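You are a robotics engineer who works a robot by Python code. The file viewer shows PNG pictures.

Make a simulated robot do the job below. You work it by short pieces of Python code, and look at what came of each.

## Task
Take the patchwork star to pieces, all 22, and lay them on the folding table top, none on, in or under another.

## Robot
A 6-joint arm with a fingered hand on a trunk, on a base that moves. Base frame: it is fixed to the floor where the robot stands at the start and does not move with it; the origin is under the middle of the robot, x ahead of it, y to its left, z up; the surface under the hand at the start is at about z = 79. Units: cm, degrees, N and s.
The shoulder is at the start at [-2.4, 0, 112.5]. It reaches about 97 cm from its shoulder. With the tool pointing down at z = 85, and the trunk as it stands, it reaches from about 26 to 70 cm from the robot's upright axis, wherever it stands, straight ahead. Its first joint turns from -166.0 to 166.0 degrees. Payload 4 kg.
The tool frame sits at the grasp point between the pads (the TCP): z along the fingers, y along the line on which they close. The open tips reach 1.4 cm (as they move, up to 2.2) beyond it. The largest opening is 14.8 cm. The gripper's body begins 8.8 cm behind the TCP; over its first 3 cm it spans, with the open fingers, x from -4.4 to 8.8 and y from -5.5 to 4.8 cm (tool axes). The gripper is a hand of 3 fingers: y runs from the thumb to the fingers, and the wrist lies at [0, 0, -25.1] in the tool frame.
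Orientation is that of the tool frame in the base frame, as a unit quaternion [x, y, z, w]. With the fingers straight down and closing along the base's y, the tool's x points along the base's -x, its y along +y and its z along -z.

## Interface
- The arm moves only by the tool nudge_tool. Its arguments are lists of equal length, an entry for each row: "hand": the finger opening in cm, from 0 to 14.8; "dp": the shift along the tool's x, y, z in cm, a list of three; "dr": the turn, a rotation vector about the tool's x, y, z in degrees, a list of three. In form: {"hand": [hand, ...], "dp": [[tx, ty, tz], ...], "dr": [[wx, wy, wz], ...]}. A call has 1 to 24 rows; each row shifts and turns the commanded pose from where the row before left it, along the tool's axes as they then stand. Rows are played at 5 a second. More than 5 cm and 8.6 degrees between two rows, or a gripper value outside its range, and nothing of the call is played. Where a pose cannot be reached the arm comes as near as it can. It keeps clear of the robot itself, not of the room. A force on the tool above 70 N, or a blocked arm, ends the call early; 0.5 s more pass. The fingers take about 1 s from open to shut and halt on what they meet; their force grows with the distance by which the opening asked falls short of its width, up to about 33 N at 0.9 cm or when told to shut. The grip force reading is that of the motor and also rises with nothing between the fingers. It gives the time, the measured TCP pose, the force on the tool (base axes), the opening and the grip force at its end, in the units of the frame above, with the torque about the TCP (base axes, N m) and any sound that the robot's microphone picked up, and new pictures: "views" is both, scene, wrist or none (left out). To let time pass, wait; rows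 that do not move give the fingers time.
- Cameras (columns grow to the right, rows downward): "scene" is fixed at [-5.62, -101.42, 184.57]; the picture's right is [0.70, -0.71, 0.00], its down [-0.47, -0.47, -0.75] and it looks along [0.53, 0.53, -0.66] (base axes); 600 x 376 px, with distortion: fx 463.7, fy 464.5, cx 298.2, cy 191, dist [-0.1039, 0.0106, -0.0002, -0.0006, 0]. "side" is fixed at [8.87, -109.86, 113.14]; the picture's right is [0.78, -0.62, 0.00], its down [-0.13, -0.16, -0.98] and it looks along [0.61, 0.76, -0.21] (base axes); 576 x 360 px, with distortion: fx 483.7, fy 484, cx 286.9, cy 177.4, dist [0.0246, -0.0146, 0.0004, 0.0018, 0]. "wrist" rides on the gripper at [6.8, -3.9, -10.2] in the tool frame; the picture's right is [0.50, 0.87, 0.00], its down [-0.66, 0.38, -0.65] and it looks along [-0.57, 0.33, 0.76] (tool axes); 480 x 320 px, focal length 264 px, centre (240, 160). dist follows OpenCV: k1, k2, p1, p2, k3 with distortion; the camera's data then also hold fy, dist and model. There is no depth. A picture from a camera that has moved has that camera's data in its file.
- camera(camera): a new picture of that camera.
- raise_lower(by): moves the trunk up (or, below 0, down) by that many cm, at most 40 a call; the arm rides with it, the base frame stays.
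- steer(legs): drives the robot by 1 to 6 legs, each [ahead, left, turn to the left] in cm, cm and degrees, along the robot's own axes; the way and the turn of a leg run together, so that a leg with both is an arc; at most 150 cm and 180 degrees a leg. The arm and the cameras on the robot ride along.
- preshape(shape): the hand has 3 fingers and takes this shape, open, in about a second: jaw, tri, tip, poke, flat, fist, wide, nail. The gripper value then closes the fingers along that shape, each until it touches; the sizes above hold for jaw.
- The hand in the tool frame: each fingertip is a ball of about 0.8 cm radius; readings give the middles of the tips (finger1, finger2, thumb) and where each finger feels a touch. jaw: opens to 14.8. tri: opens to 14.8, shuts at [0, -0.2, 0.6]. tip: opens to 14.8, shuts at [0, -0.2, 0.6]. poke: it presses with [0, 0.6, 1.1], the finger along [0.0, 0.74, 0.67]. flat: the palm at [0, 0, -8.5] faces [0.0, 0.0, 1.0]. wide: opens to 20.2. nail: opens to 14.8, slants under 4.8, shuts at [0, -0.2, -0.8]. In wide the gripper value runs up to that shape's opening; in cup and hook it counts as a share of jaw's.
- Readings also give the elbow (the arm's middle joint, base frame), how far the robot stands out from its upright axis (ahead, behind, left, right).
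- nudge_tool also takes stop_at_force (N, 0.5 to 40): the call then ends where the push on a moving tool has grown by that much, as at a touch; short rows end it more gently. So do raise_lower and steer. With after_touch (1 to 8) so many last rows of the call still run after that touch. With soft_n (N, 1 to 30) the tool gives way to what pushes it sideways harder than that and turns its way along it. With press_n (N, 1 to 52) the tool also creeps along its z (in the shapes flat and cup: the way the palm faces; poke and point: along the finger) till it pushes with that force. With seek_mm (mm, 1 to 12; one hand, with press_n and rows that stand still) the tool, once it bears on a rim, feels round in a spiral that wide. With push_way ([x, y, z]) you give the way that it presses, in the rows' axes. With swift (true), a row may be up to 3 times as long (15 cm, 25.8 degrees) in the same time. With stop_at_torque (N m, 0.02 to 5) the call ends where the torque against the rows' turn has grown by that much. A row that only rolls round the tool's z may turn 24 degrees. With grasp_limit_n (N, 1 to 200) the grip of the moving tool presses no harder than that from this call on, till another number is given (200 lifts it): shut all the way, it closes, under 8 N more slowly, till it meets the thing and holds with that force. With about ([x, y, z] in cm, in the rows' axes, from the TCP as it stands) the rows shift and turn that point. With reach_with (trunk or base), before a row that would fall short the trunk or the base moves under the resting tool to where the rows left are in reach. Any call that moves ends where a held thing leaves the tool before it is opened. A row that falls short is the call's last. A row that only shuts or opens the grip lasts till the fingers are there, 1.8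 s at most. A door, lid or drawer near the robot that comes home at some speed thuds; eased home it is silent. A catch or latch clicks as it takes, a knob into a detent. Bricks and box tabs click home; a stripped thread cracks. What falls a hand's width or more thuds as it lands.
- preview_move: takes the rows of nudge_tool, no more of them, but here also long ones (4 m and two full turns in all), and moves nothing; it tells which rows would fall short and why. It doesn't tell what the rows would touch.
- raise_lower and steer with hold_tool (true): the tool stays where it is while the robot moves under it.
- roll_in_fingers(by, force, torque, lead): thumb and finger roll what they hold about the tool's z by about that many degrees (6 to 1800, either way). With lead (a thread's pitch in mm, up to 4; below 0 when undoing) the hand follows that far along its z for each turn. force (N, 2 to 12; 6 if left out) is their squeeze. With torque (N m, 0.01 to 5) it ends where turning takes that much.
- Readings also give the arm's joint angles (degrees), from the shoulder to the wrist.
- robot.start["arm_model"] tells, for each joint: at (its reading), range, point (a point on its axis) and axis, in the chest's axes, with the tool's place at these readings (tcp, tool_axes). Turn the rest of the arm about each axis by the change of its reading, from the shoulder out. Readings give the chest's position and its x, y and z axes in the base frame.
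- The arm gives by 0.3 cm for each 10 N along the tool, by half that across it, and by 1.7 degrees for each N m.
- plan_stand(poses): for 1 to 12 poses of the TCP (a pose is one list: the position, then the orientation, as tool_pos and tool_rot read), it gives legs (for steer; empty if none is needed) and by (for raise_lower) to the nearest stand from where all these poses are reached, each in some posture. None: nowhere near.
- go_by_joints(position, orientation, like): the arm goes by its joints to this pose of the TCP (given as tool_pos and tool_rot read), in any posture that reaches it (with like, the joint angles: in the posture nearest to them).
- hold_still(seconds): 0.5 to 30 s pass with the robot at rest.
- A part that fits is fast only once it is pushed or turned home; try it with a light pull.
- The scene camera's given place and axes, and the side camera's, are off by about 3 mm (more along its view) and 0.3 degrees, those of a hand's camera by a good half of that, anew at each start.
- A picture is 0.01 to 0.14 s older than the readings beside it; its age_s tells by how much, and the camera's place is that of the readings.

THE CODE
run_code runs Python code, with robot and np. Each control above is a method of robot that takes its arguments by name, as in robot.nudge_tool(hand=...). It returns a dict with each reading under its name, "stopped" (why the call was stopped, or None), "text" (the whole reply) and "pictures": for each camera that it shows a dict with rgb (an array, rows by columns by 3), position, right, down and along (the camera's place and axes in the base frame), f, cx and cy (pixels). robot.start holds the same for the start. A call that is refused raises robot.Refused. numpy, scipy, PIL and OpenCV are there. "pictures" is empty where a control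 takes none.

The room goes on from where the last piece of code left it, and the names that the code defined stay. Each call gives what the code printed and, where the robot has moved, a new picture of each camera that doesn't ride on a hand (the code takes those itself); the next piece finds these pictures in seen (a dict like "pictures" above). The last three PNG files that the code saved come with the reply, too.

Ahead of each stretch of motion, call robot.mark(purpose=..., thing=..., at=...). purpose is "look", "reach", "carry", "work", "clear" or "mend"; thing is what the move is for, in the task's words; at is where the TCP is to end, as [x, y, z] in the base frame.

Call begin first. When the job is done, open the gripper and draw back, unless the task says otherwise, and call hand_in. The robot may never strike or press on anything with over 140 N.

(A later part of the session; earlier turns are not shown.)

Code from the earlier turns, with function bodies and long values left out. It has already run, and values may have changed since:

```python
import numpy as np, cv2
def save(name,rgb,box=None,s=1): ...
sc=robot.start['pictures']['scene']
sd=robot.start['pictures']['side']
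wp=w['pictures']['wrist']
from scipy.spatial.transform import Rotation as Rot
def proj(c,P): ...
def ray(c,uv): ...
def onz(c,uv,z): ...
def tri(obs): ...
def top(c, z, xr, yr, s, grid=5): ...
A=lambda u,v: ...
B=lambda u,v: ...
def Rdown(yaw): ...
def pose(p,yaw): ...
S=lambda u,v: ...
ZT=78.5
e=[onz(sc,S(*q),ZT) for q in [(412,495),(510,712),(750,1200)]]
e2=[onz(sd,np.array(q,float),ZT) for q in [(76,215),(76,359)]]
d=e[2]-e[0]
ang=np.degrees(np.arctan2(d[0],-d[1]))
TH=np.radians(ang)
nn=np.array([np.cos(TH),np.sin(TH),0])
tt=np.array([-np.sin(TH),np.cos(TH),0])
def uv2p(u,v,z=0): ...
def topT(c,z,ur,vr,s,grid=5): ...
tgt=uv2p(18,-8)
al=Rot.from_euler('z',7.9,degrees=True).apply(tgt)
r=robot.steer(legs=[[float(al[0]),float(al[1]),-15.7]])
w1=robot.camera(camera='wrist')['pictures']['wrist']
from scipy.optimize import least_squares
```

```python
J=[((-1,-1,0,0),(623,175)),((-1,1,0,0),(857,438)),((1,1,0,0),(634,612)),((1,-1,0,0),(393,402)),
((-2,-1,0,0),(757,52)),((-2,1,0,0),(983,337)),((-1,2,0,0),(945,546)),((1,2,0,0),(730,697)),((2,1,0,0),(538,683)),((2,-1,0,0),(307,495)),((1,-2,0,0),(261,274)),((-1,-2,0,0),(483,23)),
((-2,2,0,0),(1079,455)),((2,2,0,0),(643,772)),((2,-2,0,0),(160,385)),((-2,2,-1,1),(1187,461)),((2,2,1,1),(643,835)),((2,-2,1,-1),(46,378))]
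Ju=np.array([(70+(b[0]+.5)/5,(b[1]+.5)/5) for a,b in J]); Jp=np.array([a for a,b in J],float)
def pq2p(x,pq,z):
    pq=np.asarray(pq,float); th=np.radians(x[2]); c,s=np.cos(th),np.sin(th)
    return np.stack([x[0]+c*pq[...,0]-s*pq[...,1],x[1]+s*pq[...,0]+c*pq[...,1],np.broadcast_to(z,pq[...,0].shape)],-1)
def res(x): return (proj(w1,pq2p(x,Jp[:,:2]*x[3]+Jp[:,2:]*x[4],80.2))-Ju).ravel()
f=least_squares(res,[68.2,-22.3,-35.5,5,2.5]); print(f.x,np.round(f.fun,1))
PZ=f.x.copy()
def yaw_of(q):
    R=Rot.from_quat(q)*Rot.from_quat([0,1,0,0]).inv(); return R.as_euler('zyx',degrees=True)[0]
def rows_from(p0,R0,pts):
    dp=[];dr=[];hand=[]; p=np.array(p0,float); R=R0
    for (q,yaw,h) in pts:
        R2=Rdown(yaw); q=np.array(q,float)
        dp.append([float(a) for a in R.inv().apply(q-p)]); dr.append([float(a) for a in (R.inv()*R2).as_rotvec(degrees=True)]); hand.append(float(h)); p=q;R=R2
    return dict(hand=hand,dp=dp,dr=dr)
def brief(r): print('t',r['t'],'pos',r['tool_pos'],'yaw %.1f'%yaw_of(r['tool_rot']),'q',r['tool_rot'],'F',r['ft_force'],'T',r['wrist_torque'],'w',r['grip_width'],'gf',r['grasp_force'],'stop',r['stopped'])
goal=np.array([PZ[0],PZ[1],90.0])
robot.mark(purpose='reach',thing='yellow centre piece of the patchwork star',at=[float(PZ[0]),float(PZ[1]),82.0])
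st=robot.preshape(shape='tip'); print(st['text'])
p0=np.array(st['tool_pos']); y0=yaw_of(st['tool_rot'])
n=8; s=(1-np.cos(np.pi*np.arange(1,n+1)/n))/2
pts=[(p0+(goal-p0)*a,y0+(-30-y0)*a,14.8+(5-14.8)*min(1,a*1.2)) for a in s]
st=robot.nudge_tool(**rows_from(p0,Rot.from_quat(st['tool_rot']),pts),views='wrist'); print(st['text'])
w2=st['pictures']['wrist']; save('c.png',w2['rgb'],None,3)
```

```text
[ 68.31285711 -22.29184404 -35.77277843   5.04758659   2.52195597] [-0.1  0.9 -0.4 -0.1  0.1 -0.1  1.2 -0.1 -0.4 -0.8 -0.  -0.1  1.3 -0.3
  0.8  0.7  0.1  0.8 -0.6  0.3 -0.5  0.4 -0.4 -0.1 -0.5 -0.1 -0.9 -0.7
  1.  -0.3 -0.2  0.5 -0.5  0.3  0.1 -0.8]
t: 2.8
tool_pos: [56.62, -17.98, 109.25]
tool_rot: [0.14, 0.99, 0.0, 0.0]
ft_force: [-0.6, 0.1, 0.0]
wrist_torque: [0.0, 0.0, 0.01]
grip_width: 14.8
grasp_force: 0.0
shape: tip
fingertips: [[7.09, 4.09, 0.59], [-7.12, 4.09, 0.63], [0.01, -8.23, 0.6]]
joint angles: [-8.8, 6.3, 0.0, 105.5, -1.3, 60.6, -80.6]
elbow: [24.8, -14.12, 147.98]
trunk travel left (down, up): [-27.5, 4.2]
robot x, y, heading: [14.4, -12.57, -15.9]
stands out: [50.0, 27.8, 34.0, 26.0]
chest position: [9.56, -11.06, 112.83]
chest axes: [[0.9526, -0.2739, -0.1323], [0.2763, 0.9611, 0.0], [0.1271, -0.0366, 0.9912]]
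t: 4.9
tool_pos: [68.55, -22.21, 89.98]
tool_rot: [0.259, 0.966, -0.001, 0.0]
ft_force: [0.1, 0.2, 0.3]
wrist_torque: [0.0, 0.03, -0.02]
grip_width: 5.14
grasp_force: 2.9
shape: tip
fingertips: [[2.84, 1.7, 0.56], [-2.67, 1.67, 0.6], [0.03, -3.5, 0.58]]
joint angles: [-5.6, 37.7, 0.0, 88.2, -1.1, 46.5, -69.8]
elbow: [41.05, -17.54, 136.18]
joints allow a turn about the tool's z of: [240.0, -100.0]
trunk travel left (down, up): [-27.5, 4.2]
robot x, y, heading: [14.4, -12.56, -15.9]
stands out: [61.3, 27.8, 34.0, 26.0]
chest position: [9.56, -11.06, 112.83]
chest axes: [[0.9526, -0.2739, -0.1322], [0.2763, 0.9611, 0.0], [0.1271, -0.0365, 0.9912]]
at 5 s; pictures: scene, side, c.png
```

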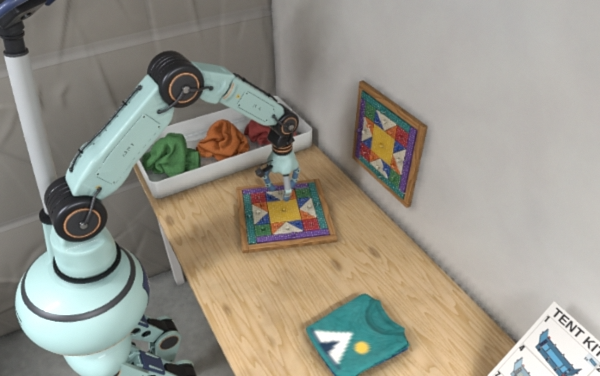

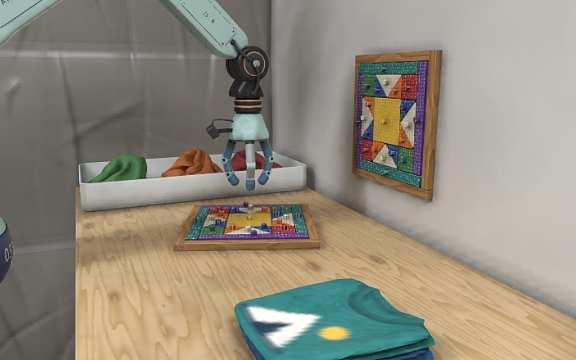

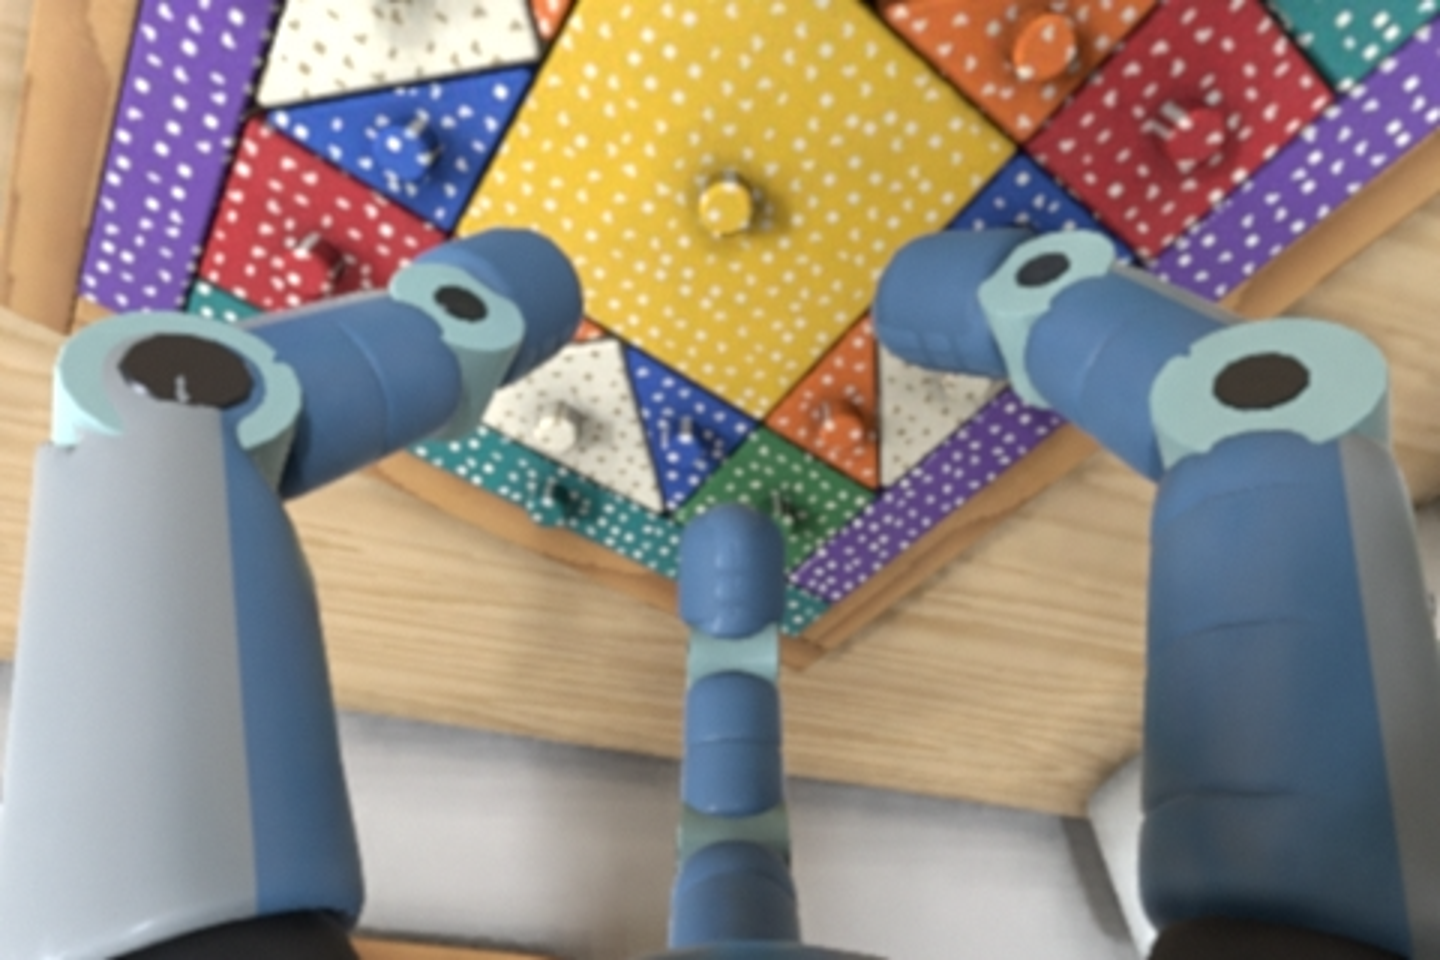

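```python
w2b=robot.camera(camera='wrist')['pictures']['wrist']
print({a:b for a,b in w2.items() if a!='rgb'}); print({a:b for a,b in w2b.items() if a!='rgb'})
def camtool(c,st):
    R=Rot.from_quat(st['tool_rot']).inv()
    return R.apply(c['position']-np.array(st['tool_pos'])),R.apply(c['right']),R.apply(c['down']),R.apply(c['along'])
print(camtool(w2,st)); print(camtool(w1,r)); print(camtool(wp,robot.start))
save('a.png',w2b['rgb'],(0,0,260,200),5.5)
save('b.png',w2b['rgb'],(220,0,480,230),5.5)
```

```text
{'position': array([ 60.51, -22.36, 100.35]), 'right': array([-0.0015,  1.    , -0.0013]), 'down': array([0.7571, 0.002 , 0.6533]), 'along': array([ 0.6533, -0.    , -0.7571]), 'f': 264.2, 'cx': 240.0, 'cy': 160.0, 'age_s': 0.023}
{'position': array([ 60.51, -22.36, 100.35]), 'right': array([-0.0015,  1.    , -0.0013]), 'down': array([0.7571, 0.002 , 0.6533]), 'along': array([ 0.6533, -0.    , -0.7571]), 'f': 264.2, 'cx': 240.0, 'cy': 160.0, 'age_s': 0.023}
(array([  6.88118346,  -4.17207251, -10.3655258 ]), array([ 5.01568414e-01,  8.65120031e-01, -6.30766078e-04]), array([-0.65488791,  0.37922347, -0.65369464]), array([-0.56528074,  0.32828807,  0.75676016]))
(array([  6.79389505,  -3.9537691 , -10.28      ]), array([0.49965163, 0.8661972 , 0.0009    ]), array([-0.65528048,  0.37858867, -0.6536    ]), array([-0.56665026,  0.32594635,  0.7567    ]))
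(array([  6.89      ,  -3.8602123 , -10.10229979]), array([ 0.4997    ,  0.86619887, -0.0014324 ]), array([-0.6553    ,  0.37689144, -0.65465509]), array([-0.5665    ,  0.32811255,  0.75594529]))
at 5 s; pictures: a.png, b.png
```

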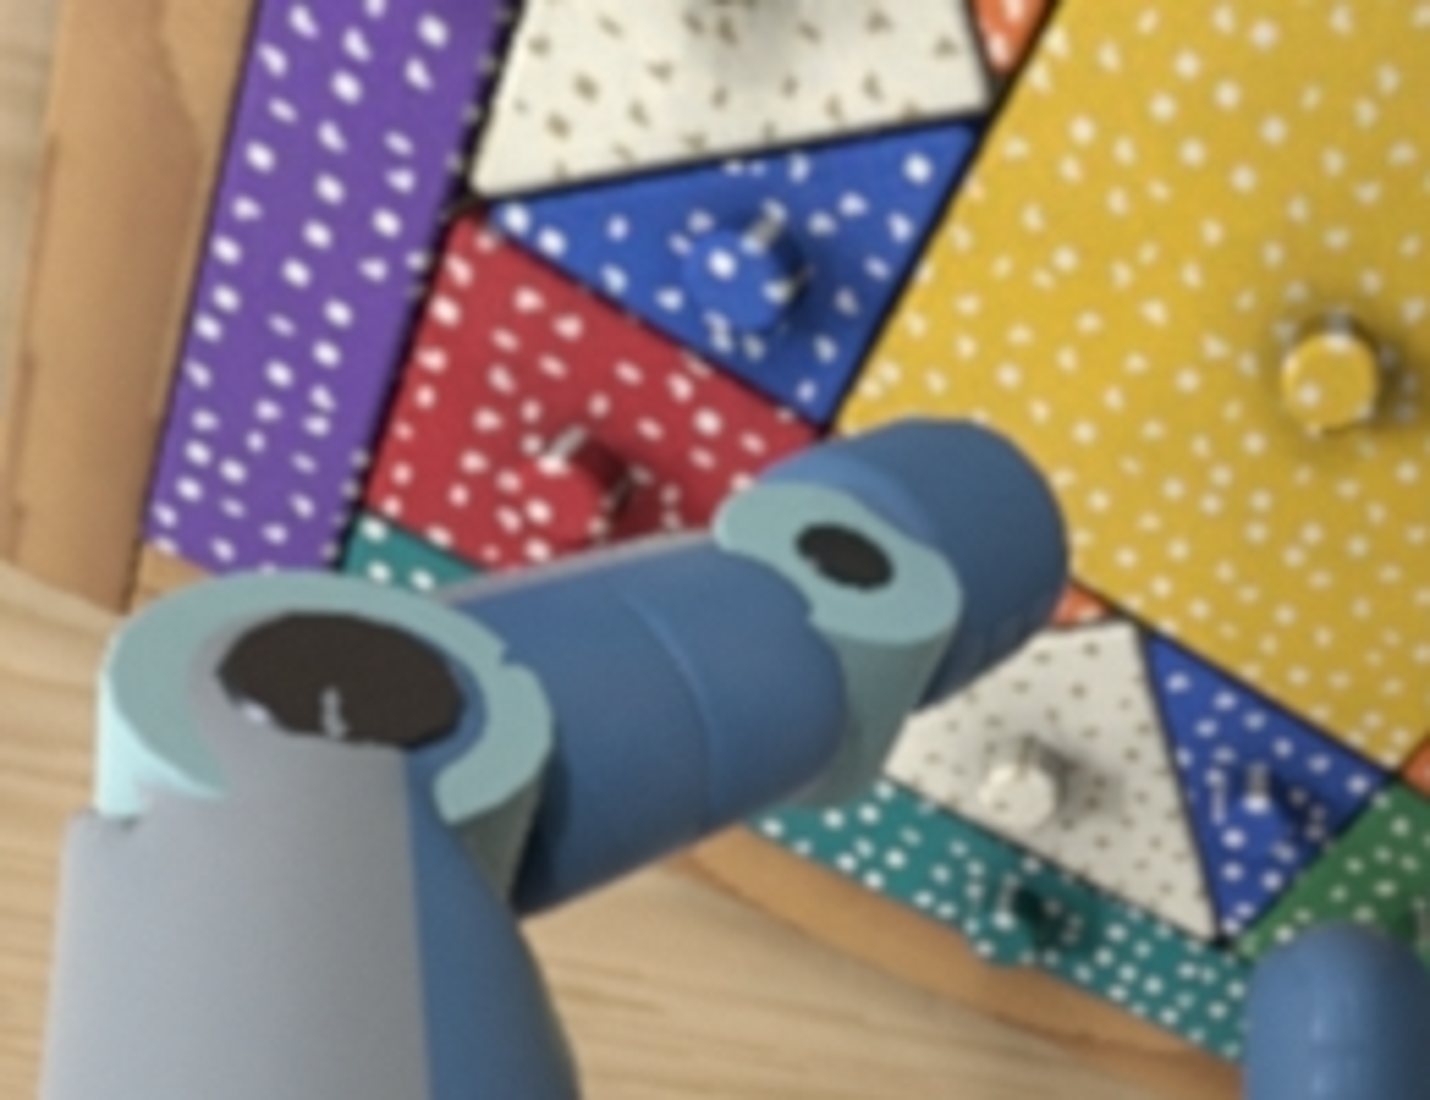

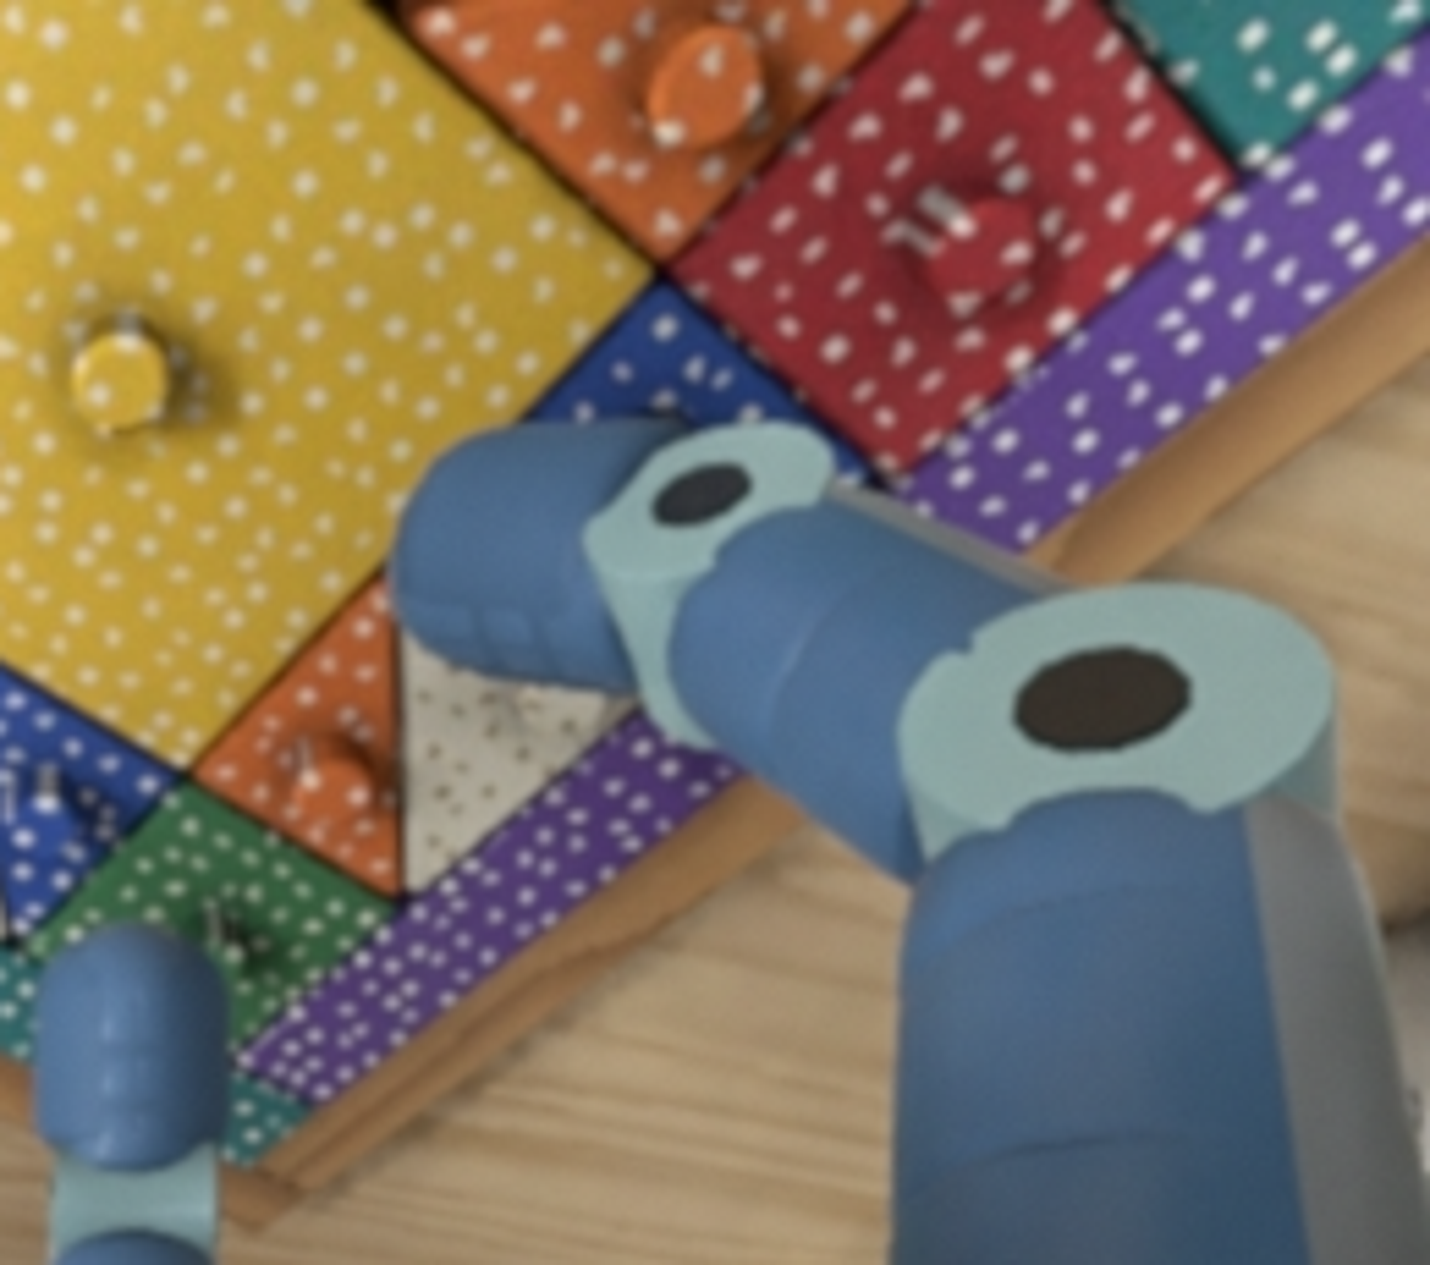

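```python
a_=lambda u,v:((u+.5)/5.5,(v+.5)/5.5)
b_=lambda u,v:(220+(u+.5)/5.5,(v+.5)/5.5)
J2=[((1,-2,0,0),a_(467,205)),((1,-1,0,0),a_(826,432)),((2,-2,0,0),a_(360,505)),((0,-1,0,0),a_(997,108)),((1,0,0,0),a_(1135,615)),((2,1,0,0),a_(1222,945)),((1,1,0,0),a_(1395,778)),
((-1,1,0,0),b_(660,272)),((-2,2,0,0),b_(1242,182)),((-1,2,0,0),b_(893,490)),((1,2,0,0),b_(402,903)),((2,2,0,0),b_(238,1055))]
J2u=np.array([b for a,b in J2]); J2p=np.array([a for a,b in J2],float)
def res(x):
    return np.r_[(proj(w1,pq2p(x,Jp[:,:2]*x[3]+Jp[:,2:]*x[4],x[5]))-Ju).ravel(),(proj(w2b,pq2p(x,J2p[:,:2]*x[3]+J2p[:,2:]*x[4],x[5]))-J2u).ravel()]
f=least_squares(res,list(PZ)+[80.2]); print(f.x,np.round(f.fun,1))
PZ2=f.x.copy()
def res(x): return (proj(w2b,pq2p(x,J2p[:,:2]*5.0,x[3]))-J2u).ravel()
f=least_squares(res,[68.3,-22.3,-35.7,80.2]); print(f.x,np.round(f.fun,1))
def p2pq(x,P):
    th=np.radians(x[2]); c,s=np.cos(th),np.sin(th); d=np.asarray(P)[...,:2]-np.array(x[:2])
    return np.stack([c*d[...,0]+s*d[...,1],-s*d[...,0]+c*d[...,1]],-1)
for h in (0.8,1.0,1.2,1.4):
    print(h,[np.round(p2pq(PZ2,onz(w2b,np.array(k),PZ2[5]+h)),2).tolist() for k in (a_(1330,380),b_(707,88),b_(980,258),a_(1020,797),a_(735,282),a_(555,500),b_(335,797))])
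# fingertip balls as seen
im=cv2.resize(w2b['rgb'],None,fx=3,fy=3,interpolation=cv2.INTER_CUBIC)
Rt=Rot.from_quat(st['tool_rot']); tp=w2b['position']-Rt.apply([6.8,-3.9,-10.2]); print(tp)
for ft in st['fingertips']:
    P=tp+Rt.apply(ft); uv=proj(w2b,P); d=(P-w2b['position'])@w2b['along']
    cv2.circle(im,tuple(int(a) for a in uv*3),int(0.8/d*264.2*3),(255,0,0),1)
save('c.png',im)
```

```text
[ 67.80758651 -22.22539131 -35.99209685   4.91567784   2.44648254
  81.24492123] [ 0.1  1.  -0.4  0.1 -0.1 -0.   1.2 -0.2 -0.1 -0.6  0.1  0.2  1.2 -0.1
  0.5  0.8 -0.1  0.8 -0.7  0.1 -0.4  0.2 -0.1 -0.2 -0.5  0.3 -1.1 -0.7
  0.9 -0.6 -0.4  0.9 -0.8  0.3 -0.  -1.2 -1.5  0.6  0.7 -0.1  0.7 -0.2
  0.4  0.9  0.3  0.3  1.   0.6 -0.1 -1.1 -0.  -0.3  0.1 -0.4 -0.2 -1.3
  0.5  0.3 -1.8  0.4]
[ 67.93326197 -22.21406013 -36.1158773   80.9225962 ] [-1.4  0.3  0.7 -0.2  0.5 -0.5  0.6  0.8  0.3  0.3  0.8  0.6 -0.1 -1.
  0.1 -0.1  0.1  0.1 -0.2 -1.   0.3  0.4 -2.   0.4]
0.8 [[0.03, 0.01], [-6.59, 3.38], [-7.34, 7.55], [8.36, 0.03], [3.35, -6.63], [7.58, -7.52], [3.45, 6.76]]
1.0 [[-0.03, -0.04], [-6.58, 3.29], [-7.32, 7.42], [8.21, -0.02], [3.25, -6.6], [7.43, -7.48], [3.35, 6.63]]
1.2 [[-0.1, -0.09], [-6.57, 3.21], [-7.3, 7.29], [8.05, -0.07], [3.15, -6.58], [7.28, -7.45], [3.25, 6.51]]
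1.4 [[-0.16, -0.14], [-6.57, 3.12], [-7.29, 7.16], [7.9, -0.12], [3.05, -6.55], [7.14, -7.41], [3.15, 6.39]]
[ 68.34368198 -22.40464557  90.14600895]
at 5 s; pictures: c.png
```

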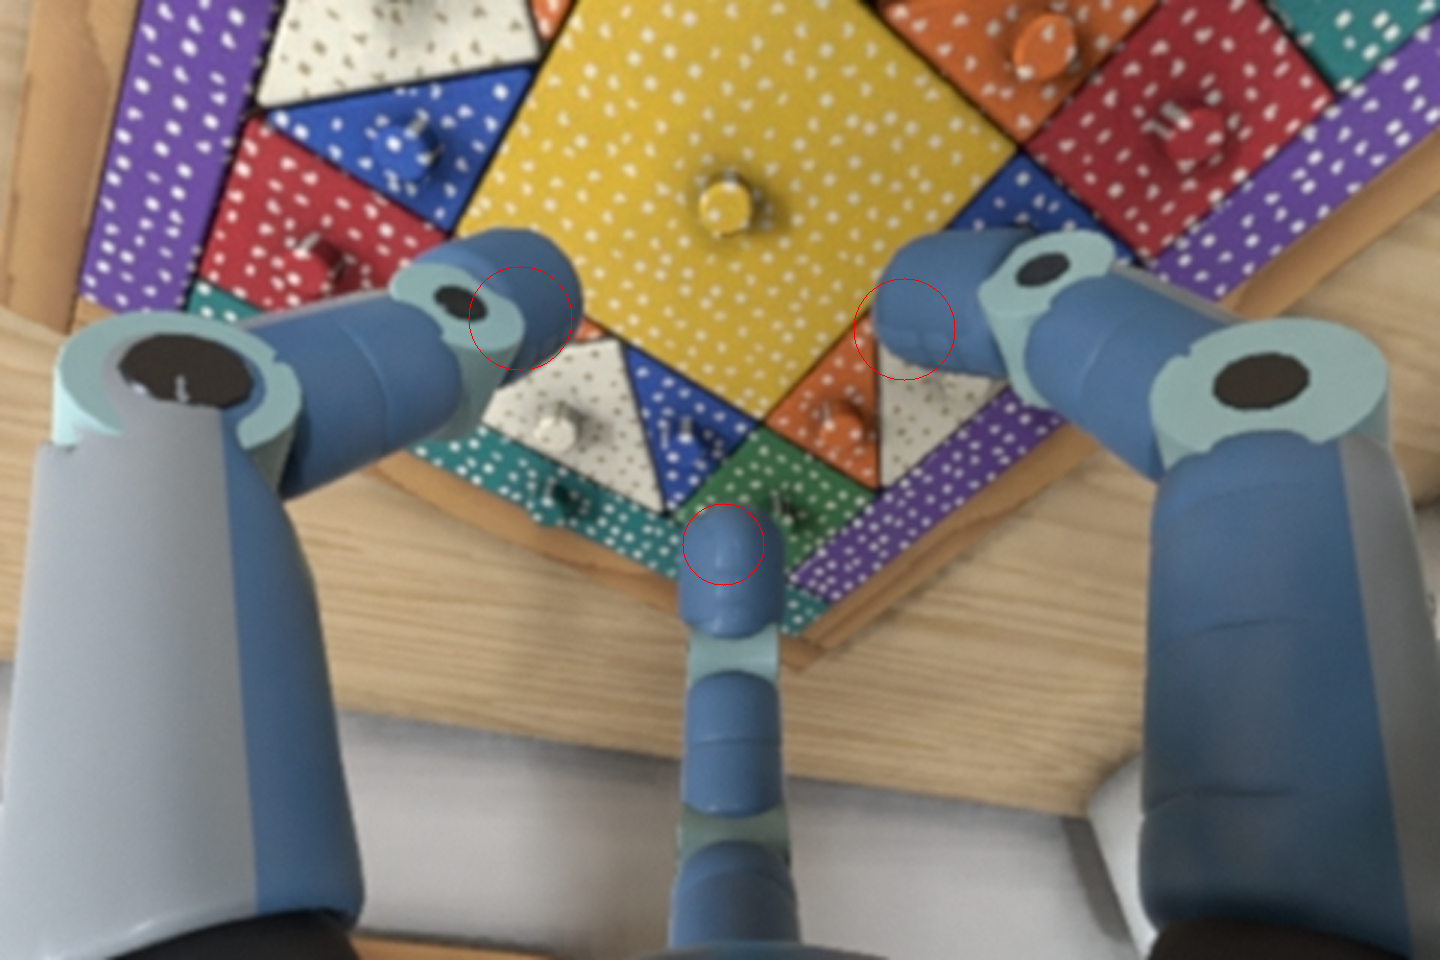

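```python
CAMOFF=np.array([6.8,-3.9,-10.2])
LOG=[]
class Cur: pass
cur=Cur(); cur.p=np.array([68.38,-22.30,90.05]); cur.R=Rdown(-30); cur.yaw=-30; cur.h=5
def cam_tcp(c):
    # tool pose from the camera's data
    rt=np.array([0.4997,0.8662,0.0]); dn=np.array([-0.6553,0.3783,-0.6537]); al=np.cross(rt,dn)
    R,_=Rot.align_vectors([c['right'],c['down'],c['along']],[rt,dn,al])
    return c['position']-R.apply(CAMOFF),R
def play(pts,gain=0.3,**kw):
    global st
    st=robot.nudge_tool(**rows_from(cur.p,cur.R,pts),**kw)
    m=np.array(st['tool_pos']); Rm=Rot.from_quat(st['tool_rot']); mc=None
    if 'wrist' in st['pictures']:
        mc,Rc=cam_tcp(st['pictures']['wrist'])
    pred=np.array(pts[-1][0],float); Rp=Rdown(pts[-1][1])
    LOG.append((pred.copy(),m.copy(),mc,st['stopped']))
    mm=m if mc is None else (m+mc)/2
    if st['stopped'] or np.linalg.norm(mm-pred)>0.6: cur.p=mm; cur.R=Rm
    else:
        cur.p=pred+gain*(mm-pred); cur.R=Rp*Rot.from_rotvec(0.3*(Rp.inv()*Rm).as_rotvec())
    cur.yaw=pts[-1][1] if not st['stopped'] else yaw_of(st['tool_rot']); cur.h=pts[-1][2]
    brief(st); print('   dev',np.round(m-pred,2),None if mc is None else np.round(mc-pred,2),'tips',st['fingertips'])
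    return st
def line(goal,yaw,h,n):
    s=(1-np.cos(np.pi*np.arange(1,n+1)/n))/2; goal=np.array(goal,float)
    return [(cur.p+(goal-cur.p)*a,cur.yaw+(yaw-cur.yaw)*a,cur.h+(h-cur.h)*min(1,a*1.5)) for a in s]
play(line([68.05,-22.35,84.4],-30,2.6,4),views='wrist')
w3=robot.camera(camera='wrist')['pictures']['wrist']
save('c.png',w3['rgb'],None,3)
s3=robot.camera(camera='side')['pictures']['side']; save('b.png',s3['rgb'],(200,160,300,245),10)
```

```text
t 6.1 pos [68.0, -22.3, 84.43] yaw -30.0 q [0.259, 0.966, -0.001, 0.0] F [0.2, 0.7, 0.7] T [-0.02, 0.04, 0.01] w 2.64 gf 0.0 stop None
   dev [-0.05  0.05  0.03] [-0.29 -0.06  0.02] tips [[1.39, 0.78, 0.33], [-1.42, 0.83, 0.48], [-0.06, -1.8, 0.4]]
at 6 s; pictures: scene, side, c.png, b.png
```

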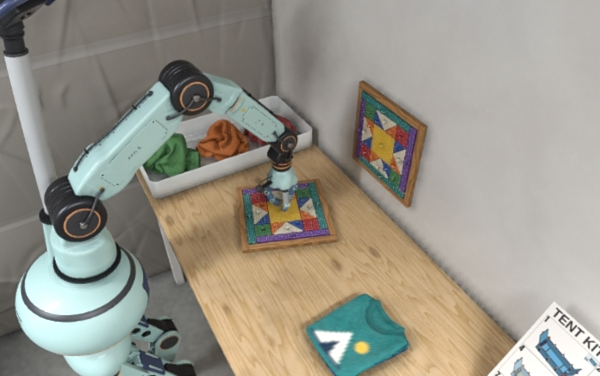

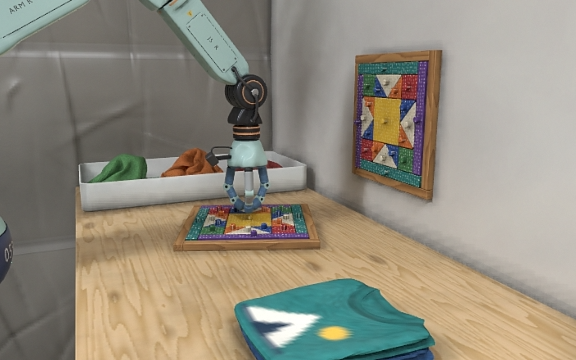

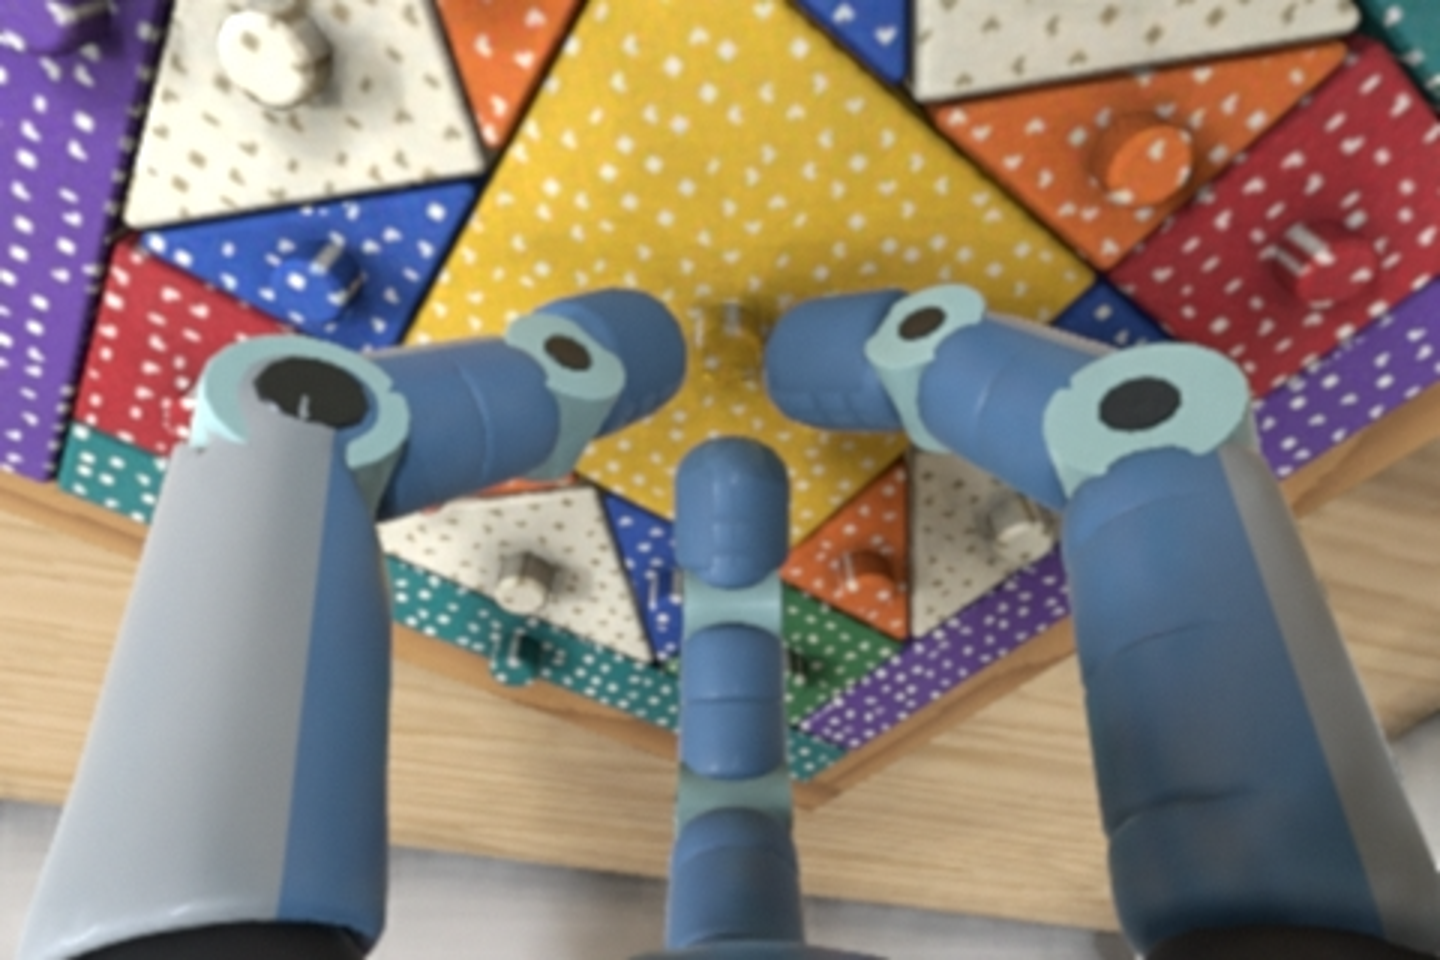

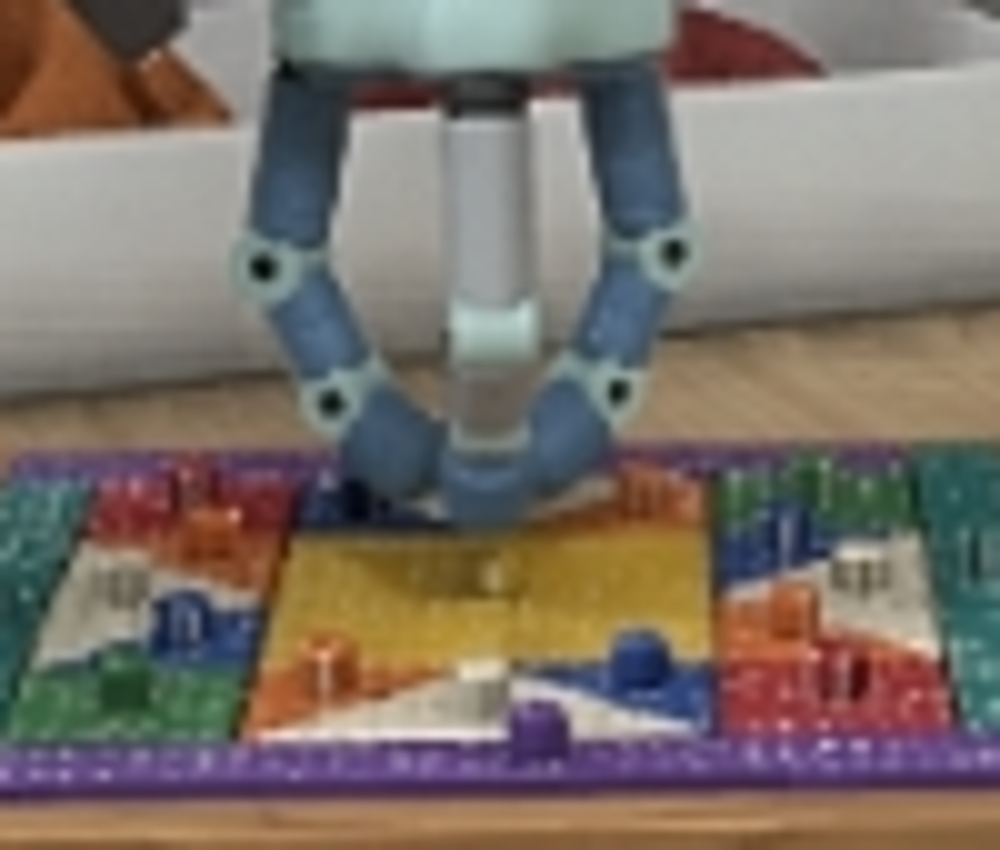

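```python
x,y=68.05,-22.33
pts=[((x,y,z),-30,3.1) for z in (83.9,83.4,83.0,82.8,82.65,82.5,82.35,82.2,82.05,81.9,81.75,81.6)]
play(pts,stop_at_force=2.0,views='wrist'); print(st['text'])
w4=robot.camera(camera='wrist')['pictures']['wrist']
save('c.png',w4['rgb'],None,3)
s3=robot.camera(camera='side')['pictures']['side']; save('b.png',s3['rgb'],(200,160,300,245),10)
```

```text
t 8.2 pos [68.1, -22.39, 82.47] yaw -30.0 q [0.259, 0.966, -0.001, 0.001] F [0.0, 0.8, 0.3] T [-0.03, -0.01, 0.01] w 3.07 gf 0.1 stop stopped in row 8: the force on the tool changed by as much as was asked; the commanded pose now lies on the row's line, as far along as the tool got
   dev [ 0.05 -0.06  0.87] [-0.    0.01  0.97] tips [[1.98, 1.1, 0.59], [-1.97, 1.02, 0.59], [-0.02, -2.28, 0.55]]
t: 8.2
tool_pos: [68.1, -22.39, 82.47]
tool_rot: [0.259, 0.966, -0.001, 0.001]
ft_force: [0.0, 0.8, 0.3]
wrist_torque: [-0.03, -0.01, 0.01]
grip_width: 3.07
grasp_force: 0.1
shape: tip
fingertips: [[1.98, 1.1, 0.59], [-1.97, 1.02, 0.59], [-0.02, -2.28, 0.55]]
joint angles: [-5.4, 45.1, 0.0, 88.7, -1.3, 38.6, -69.8]
elbow: [43.88, -17.91, 132.11]
joints allow a turn about the tool's z of: [240.0, -100.0]
trunk travel left (down, up): [-27.5, 4.2]
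robot x, y, heading: [14.4, -12.57, -15.9]
stands out: [60.3, 27.8, 34.0, 26.0]
chest position: [9.55, -11.06, 112.83]
chest axes: [[0.9526, -0.2739, -0.1322], [0.2763, 0.9611, 0.0], [0.127, -0.0365, 0.9912]]
stopped in row 8: the force on the tool changed by as much as was asked; the commanded pose now lies on the row's line, as far along as the tool got
at 8 s; pictures: scene, side, c.png, b.png
```

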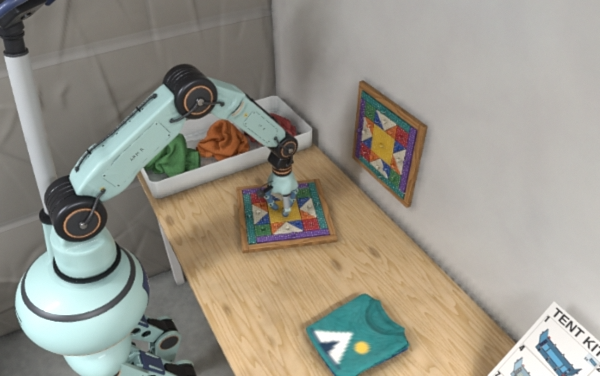

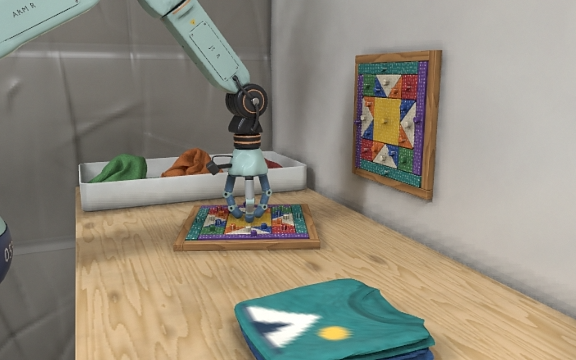

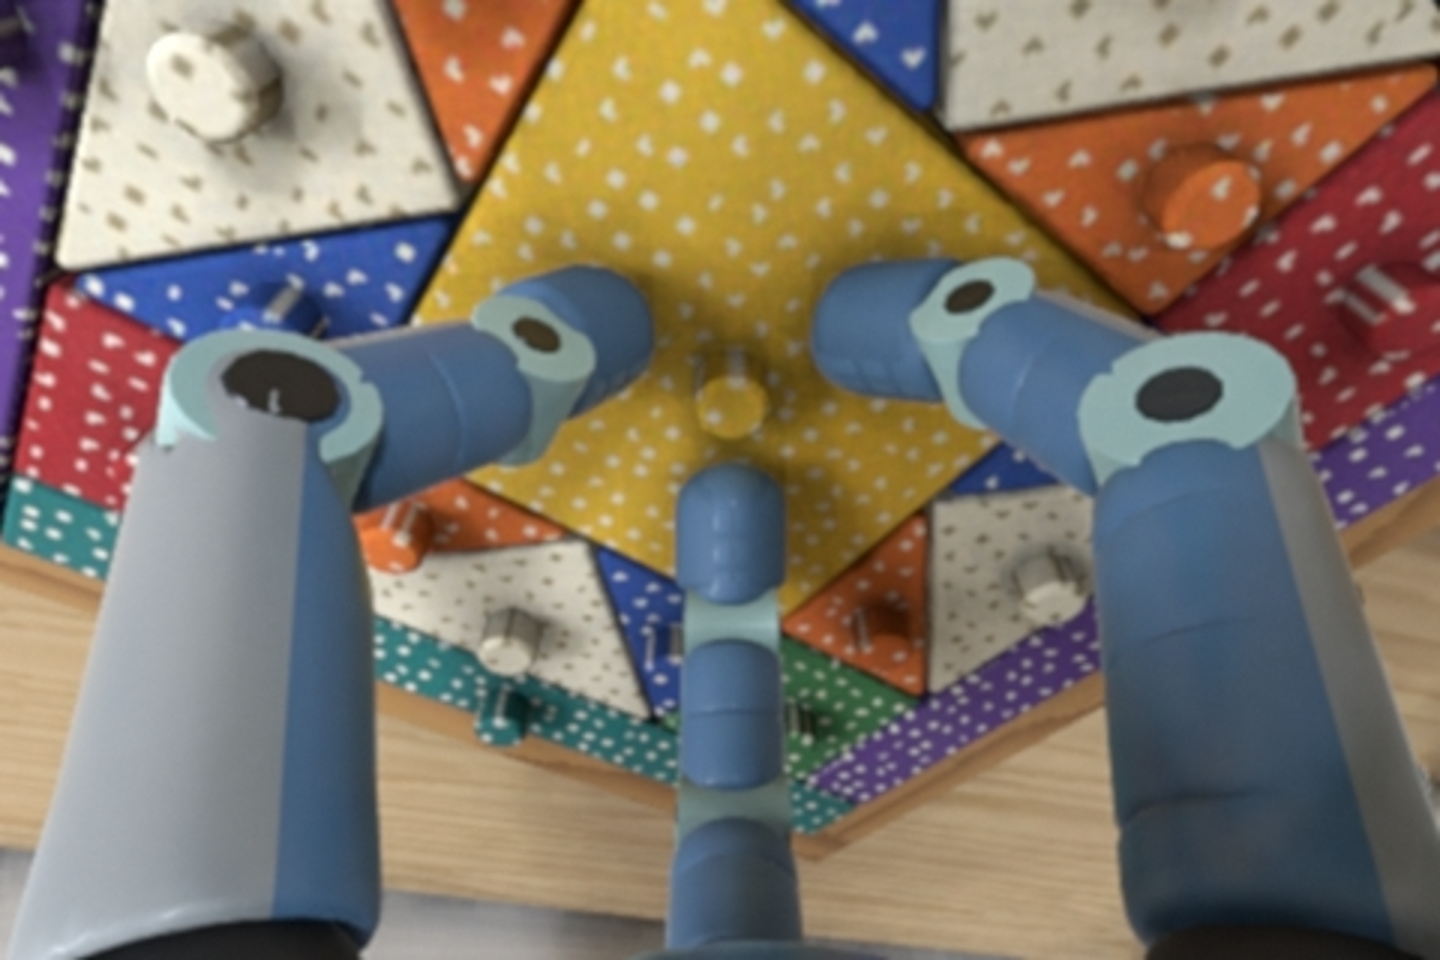

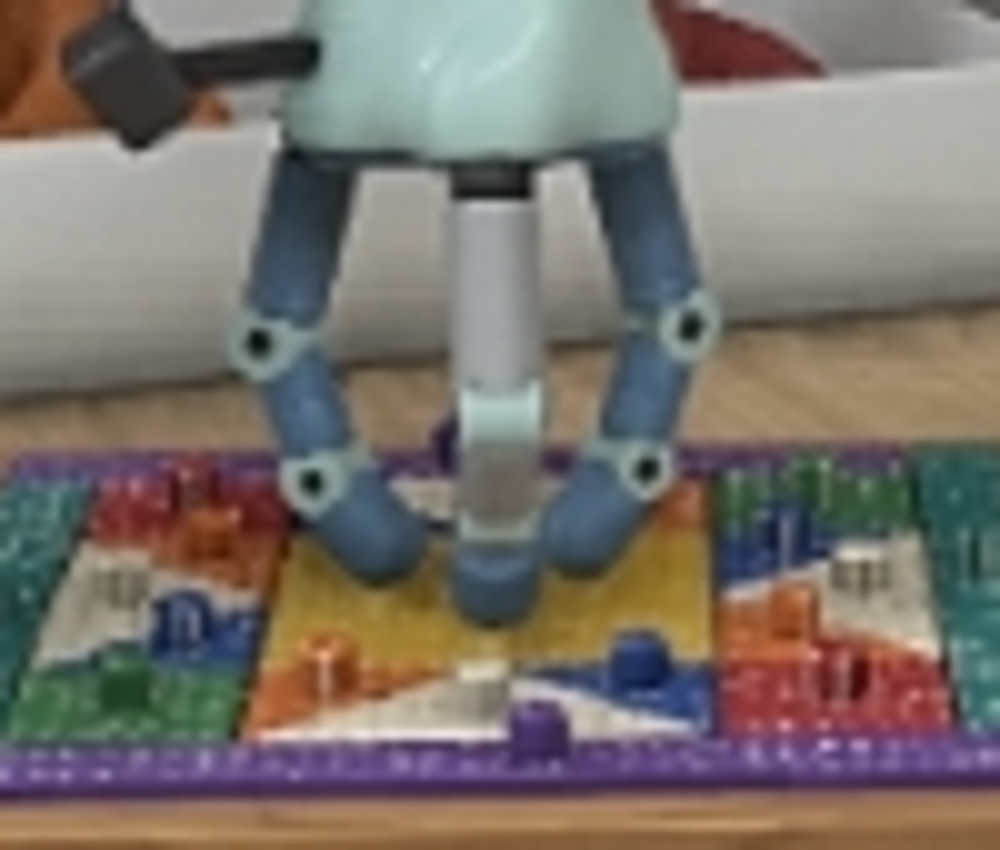

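```python
cur.p=np.array([68.06,-22.35,82.48]); cur.R=Rdown(-30); cur.yaw=-30
pts=[((x,y,82.42),-30,2.0),((x,y,82.38),-30,0.0),((x,y,82.38),-30,0.0)]
play(pts,grasp_limit_n=8,views='wrist'); print(st['text'])
w5=robot.camera(camera='wrist')['pictures']['wrist']
save('c.png',w5['rgb'],None,3)
s3=robot.camera(camera='side')['pictures']['side']; save('b.png',s3['rgb'],(200,160,300,245),10)
```

```text
t 9.7 pos [67.99, -22.36, 82.38] yaw -30.0 q [0.259, 0.966, -0.001, 0.001] F [-0.6, 0.0, 0.7] T [0.03, -0.01, 0.01] w 1.75 gf 7.5 stop None
   dev [-0.06 -0.03  0.  ] [-0.13 -0.01  0.09] tips [[0.97, 0.56, 0.29], [-0.93, 0.55, 0.42], [0.04, -1.43, 0.42]]
t: 9.7
tool_pos: [67.99, -22.36, 82.38]
tool_rot: [0.259, 0.966, -0.001, 0.001]
ft_force: [-0.6, 0.0, 0.7]
wrist_torque: [0.03, -0.01, 0.01]
grip_width: 1.75
grasp_force: 7.5
shape: tip
fingertips: [[0.97, 0.56, 0.29], [-0.93, 0.55, 0.42], [0.04, -1.43, 0.42]]
touch: [[0.45, 0.23, 0.54], [-0.49, 0.32, 0.52], [0.1, -0.75, 0.65]]
joint angles: [-5.5, 45.1, 0.0, 88.9, -1.3, 38.4, -69.7]
elbow: [43.88, -17.91, 132.11]
joints allow a turn about the tool's z of: [240.0, -100.0]
trunk travel left (down, up): [-27.5, 4.2]
robot x, y, heading: [14.4, -12.57, -15.9]
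stands out: [59.7, 27.8, 34.0, 26.0]
chest position: [9.56, -11.06, 112.83]
chest axes: [[0.9526, -0.2739, -0.1322], [0.2763, 0.9611, 0.0], [0.1271, -0.0365, 0.9912]]
at 10 s; pictures: scene, side, c.png, b.png
```

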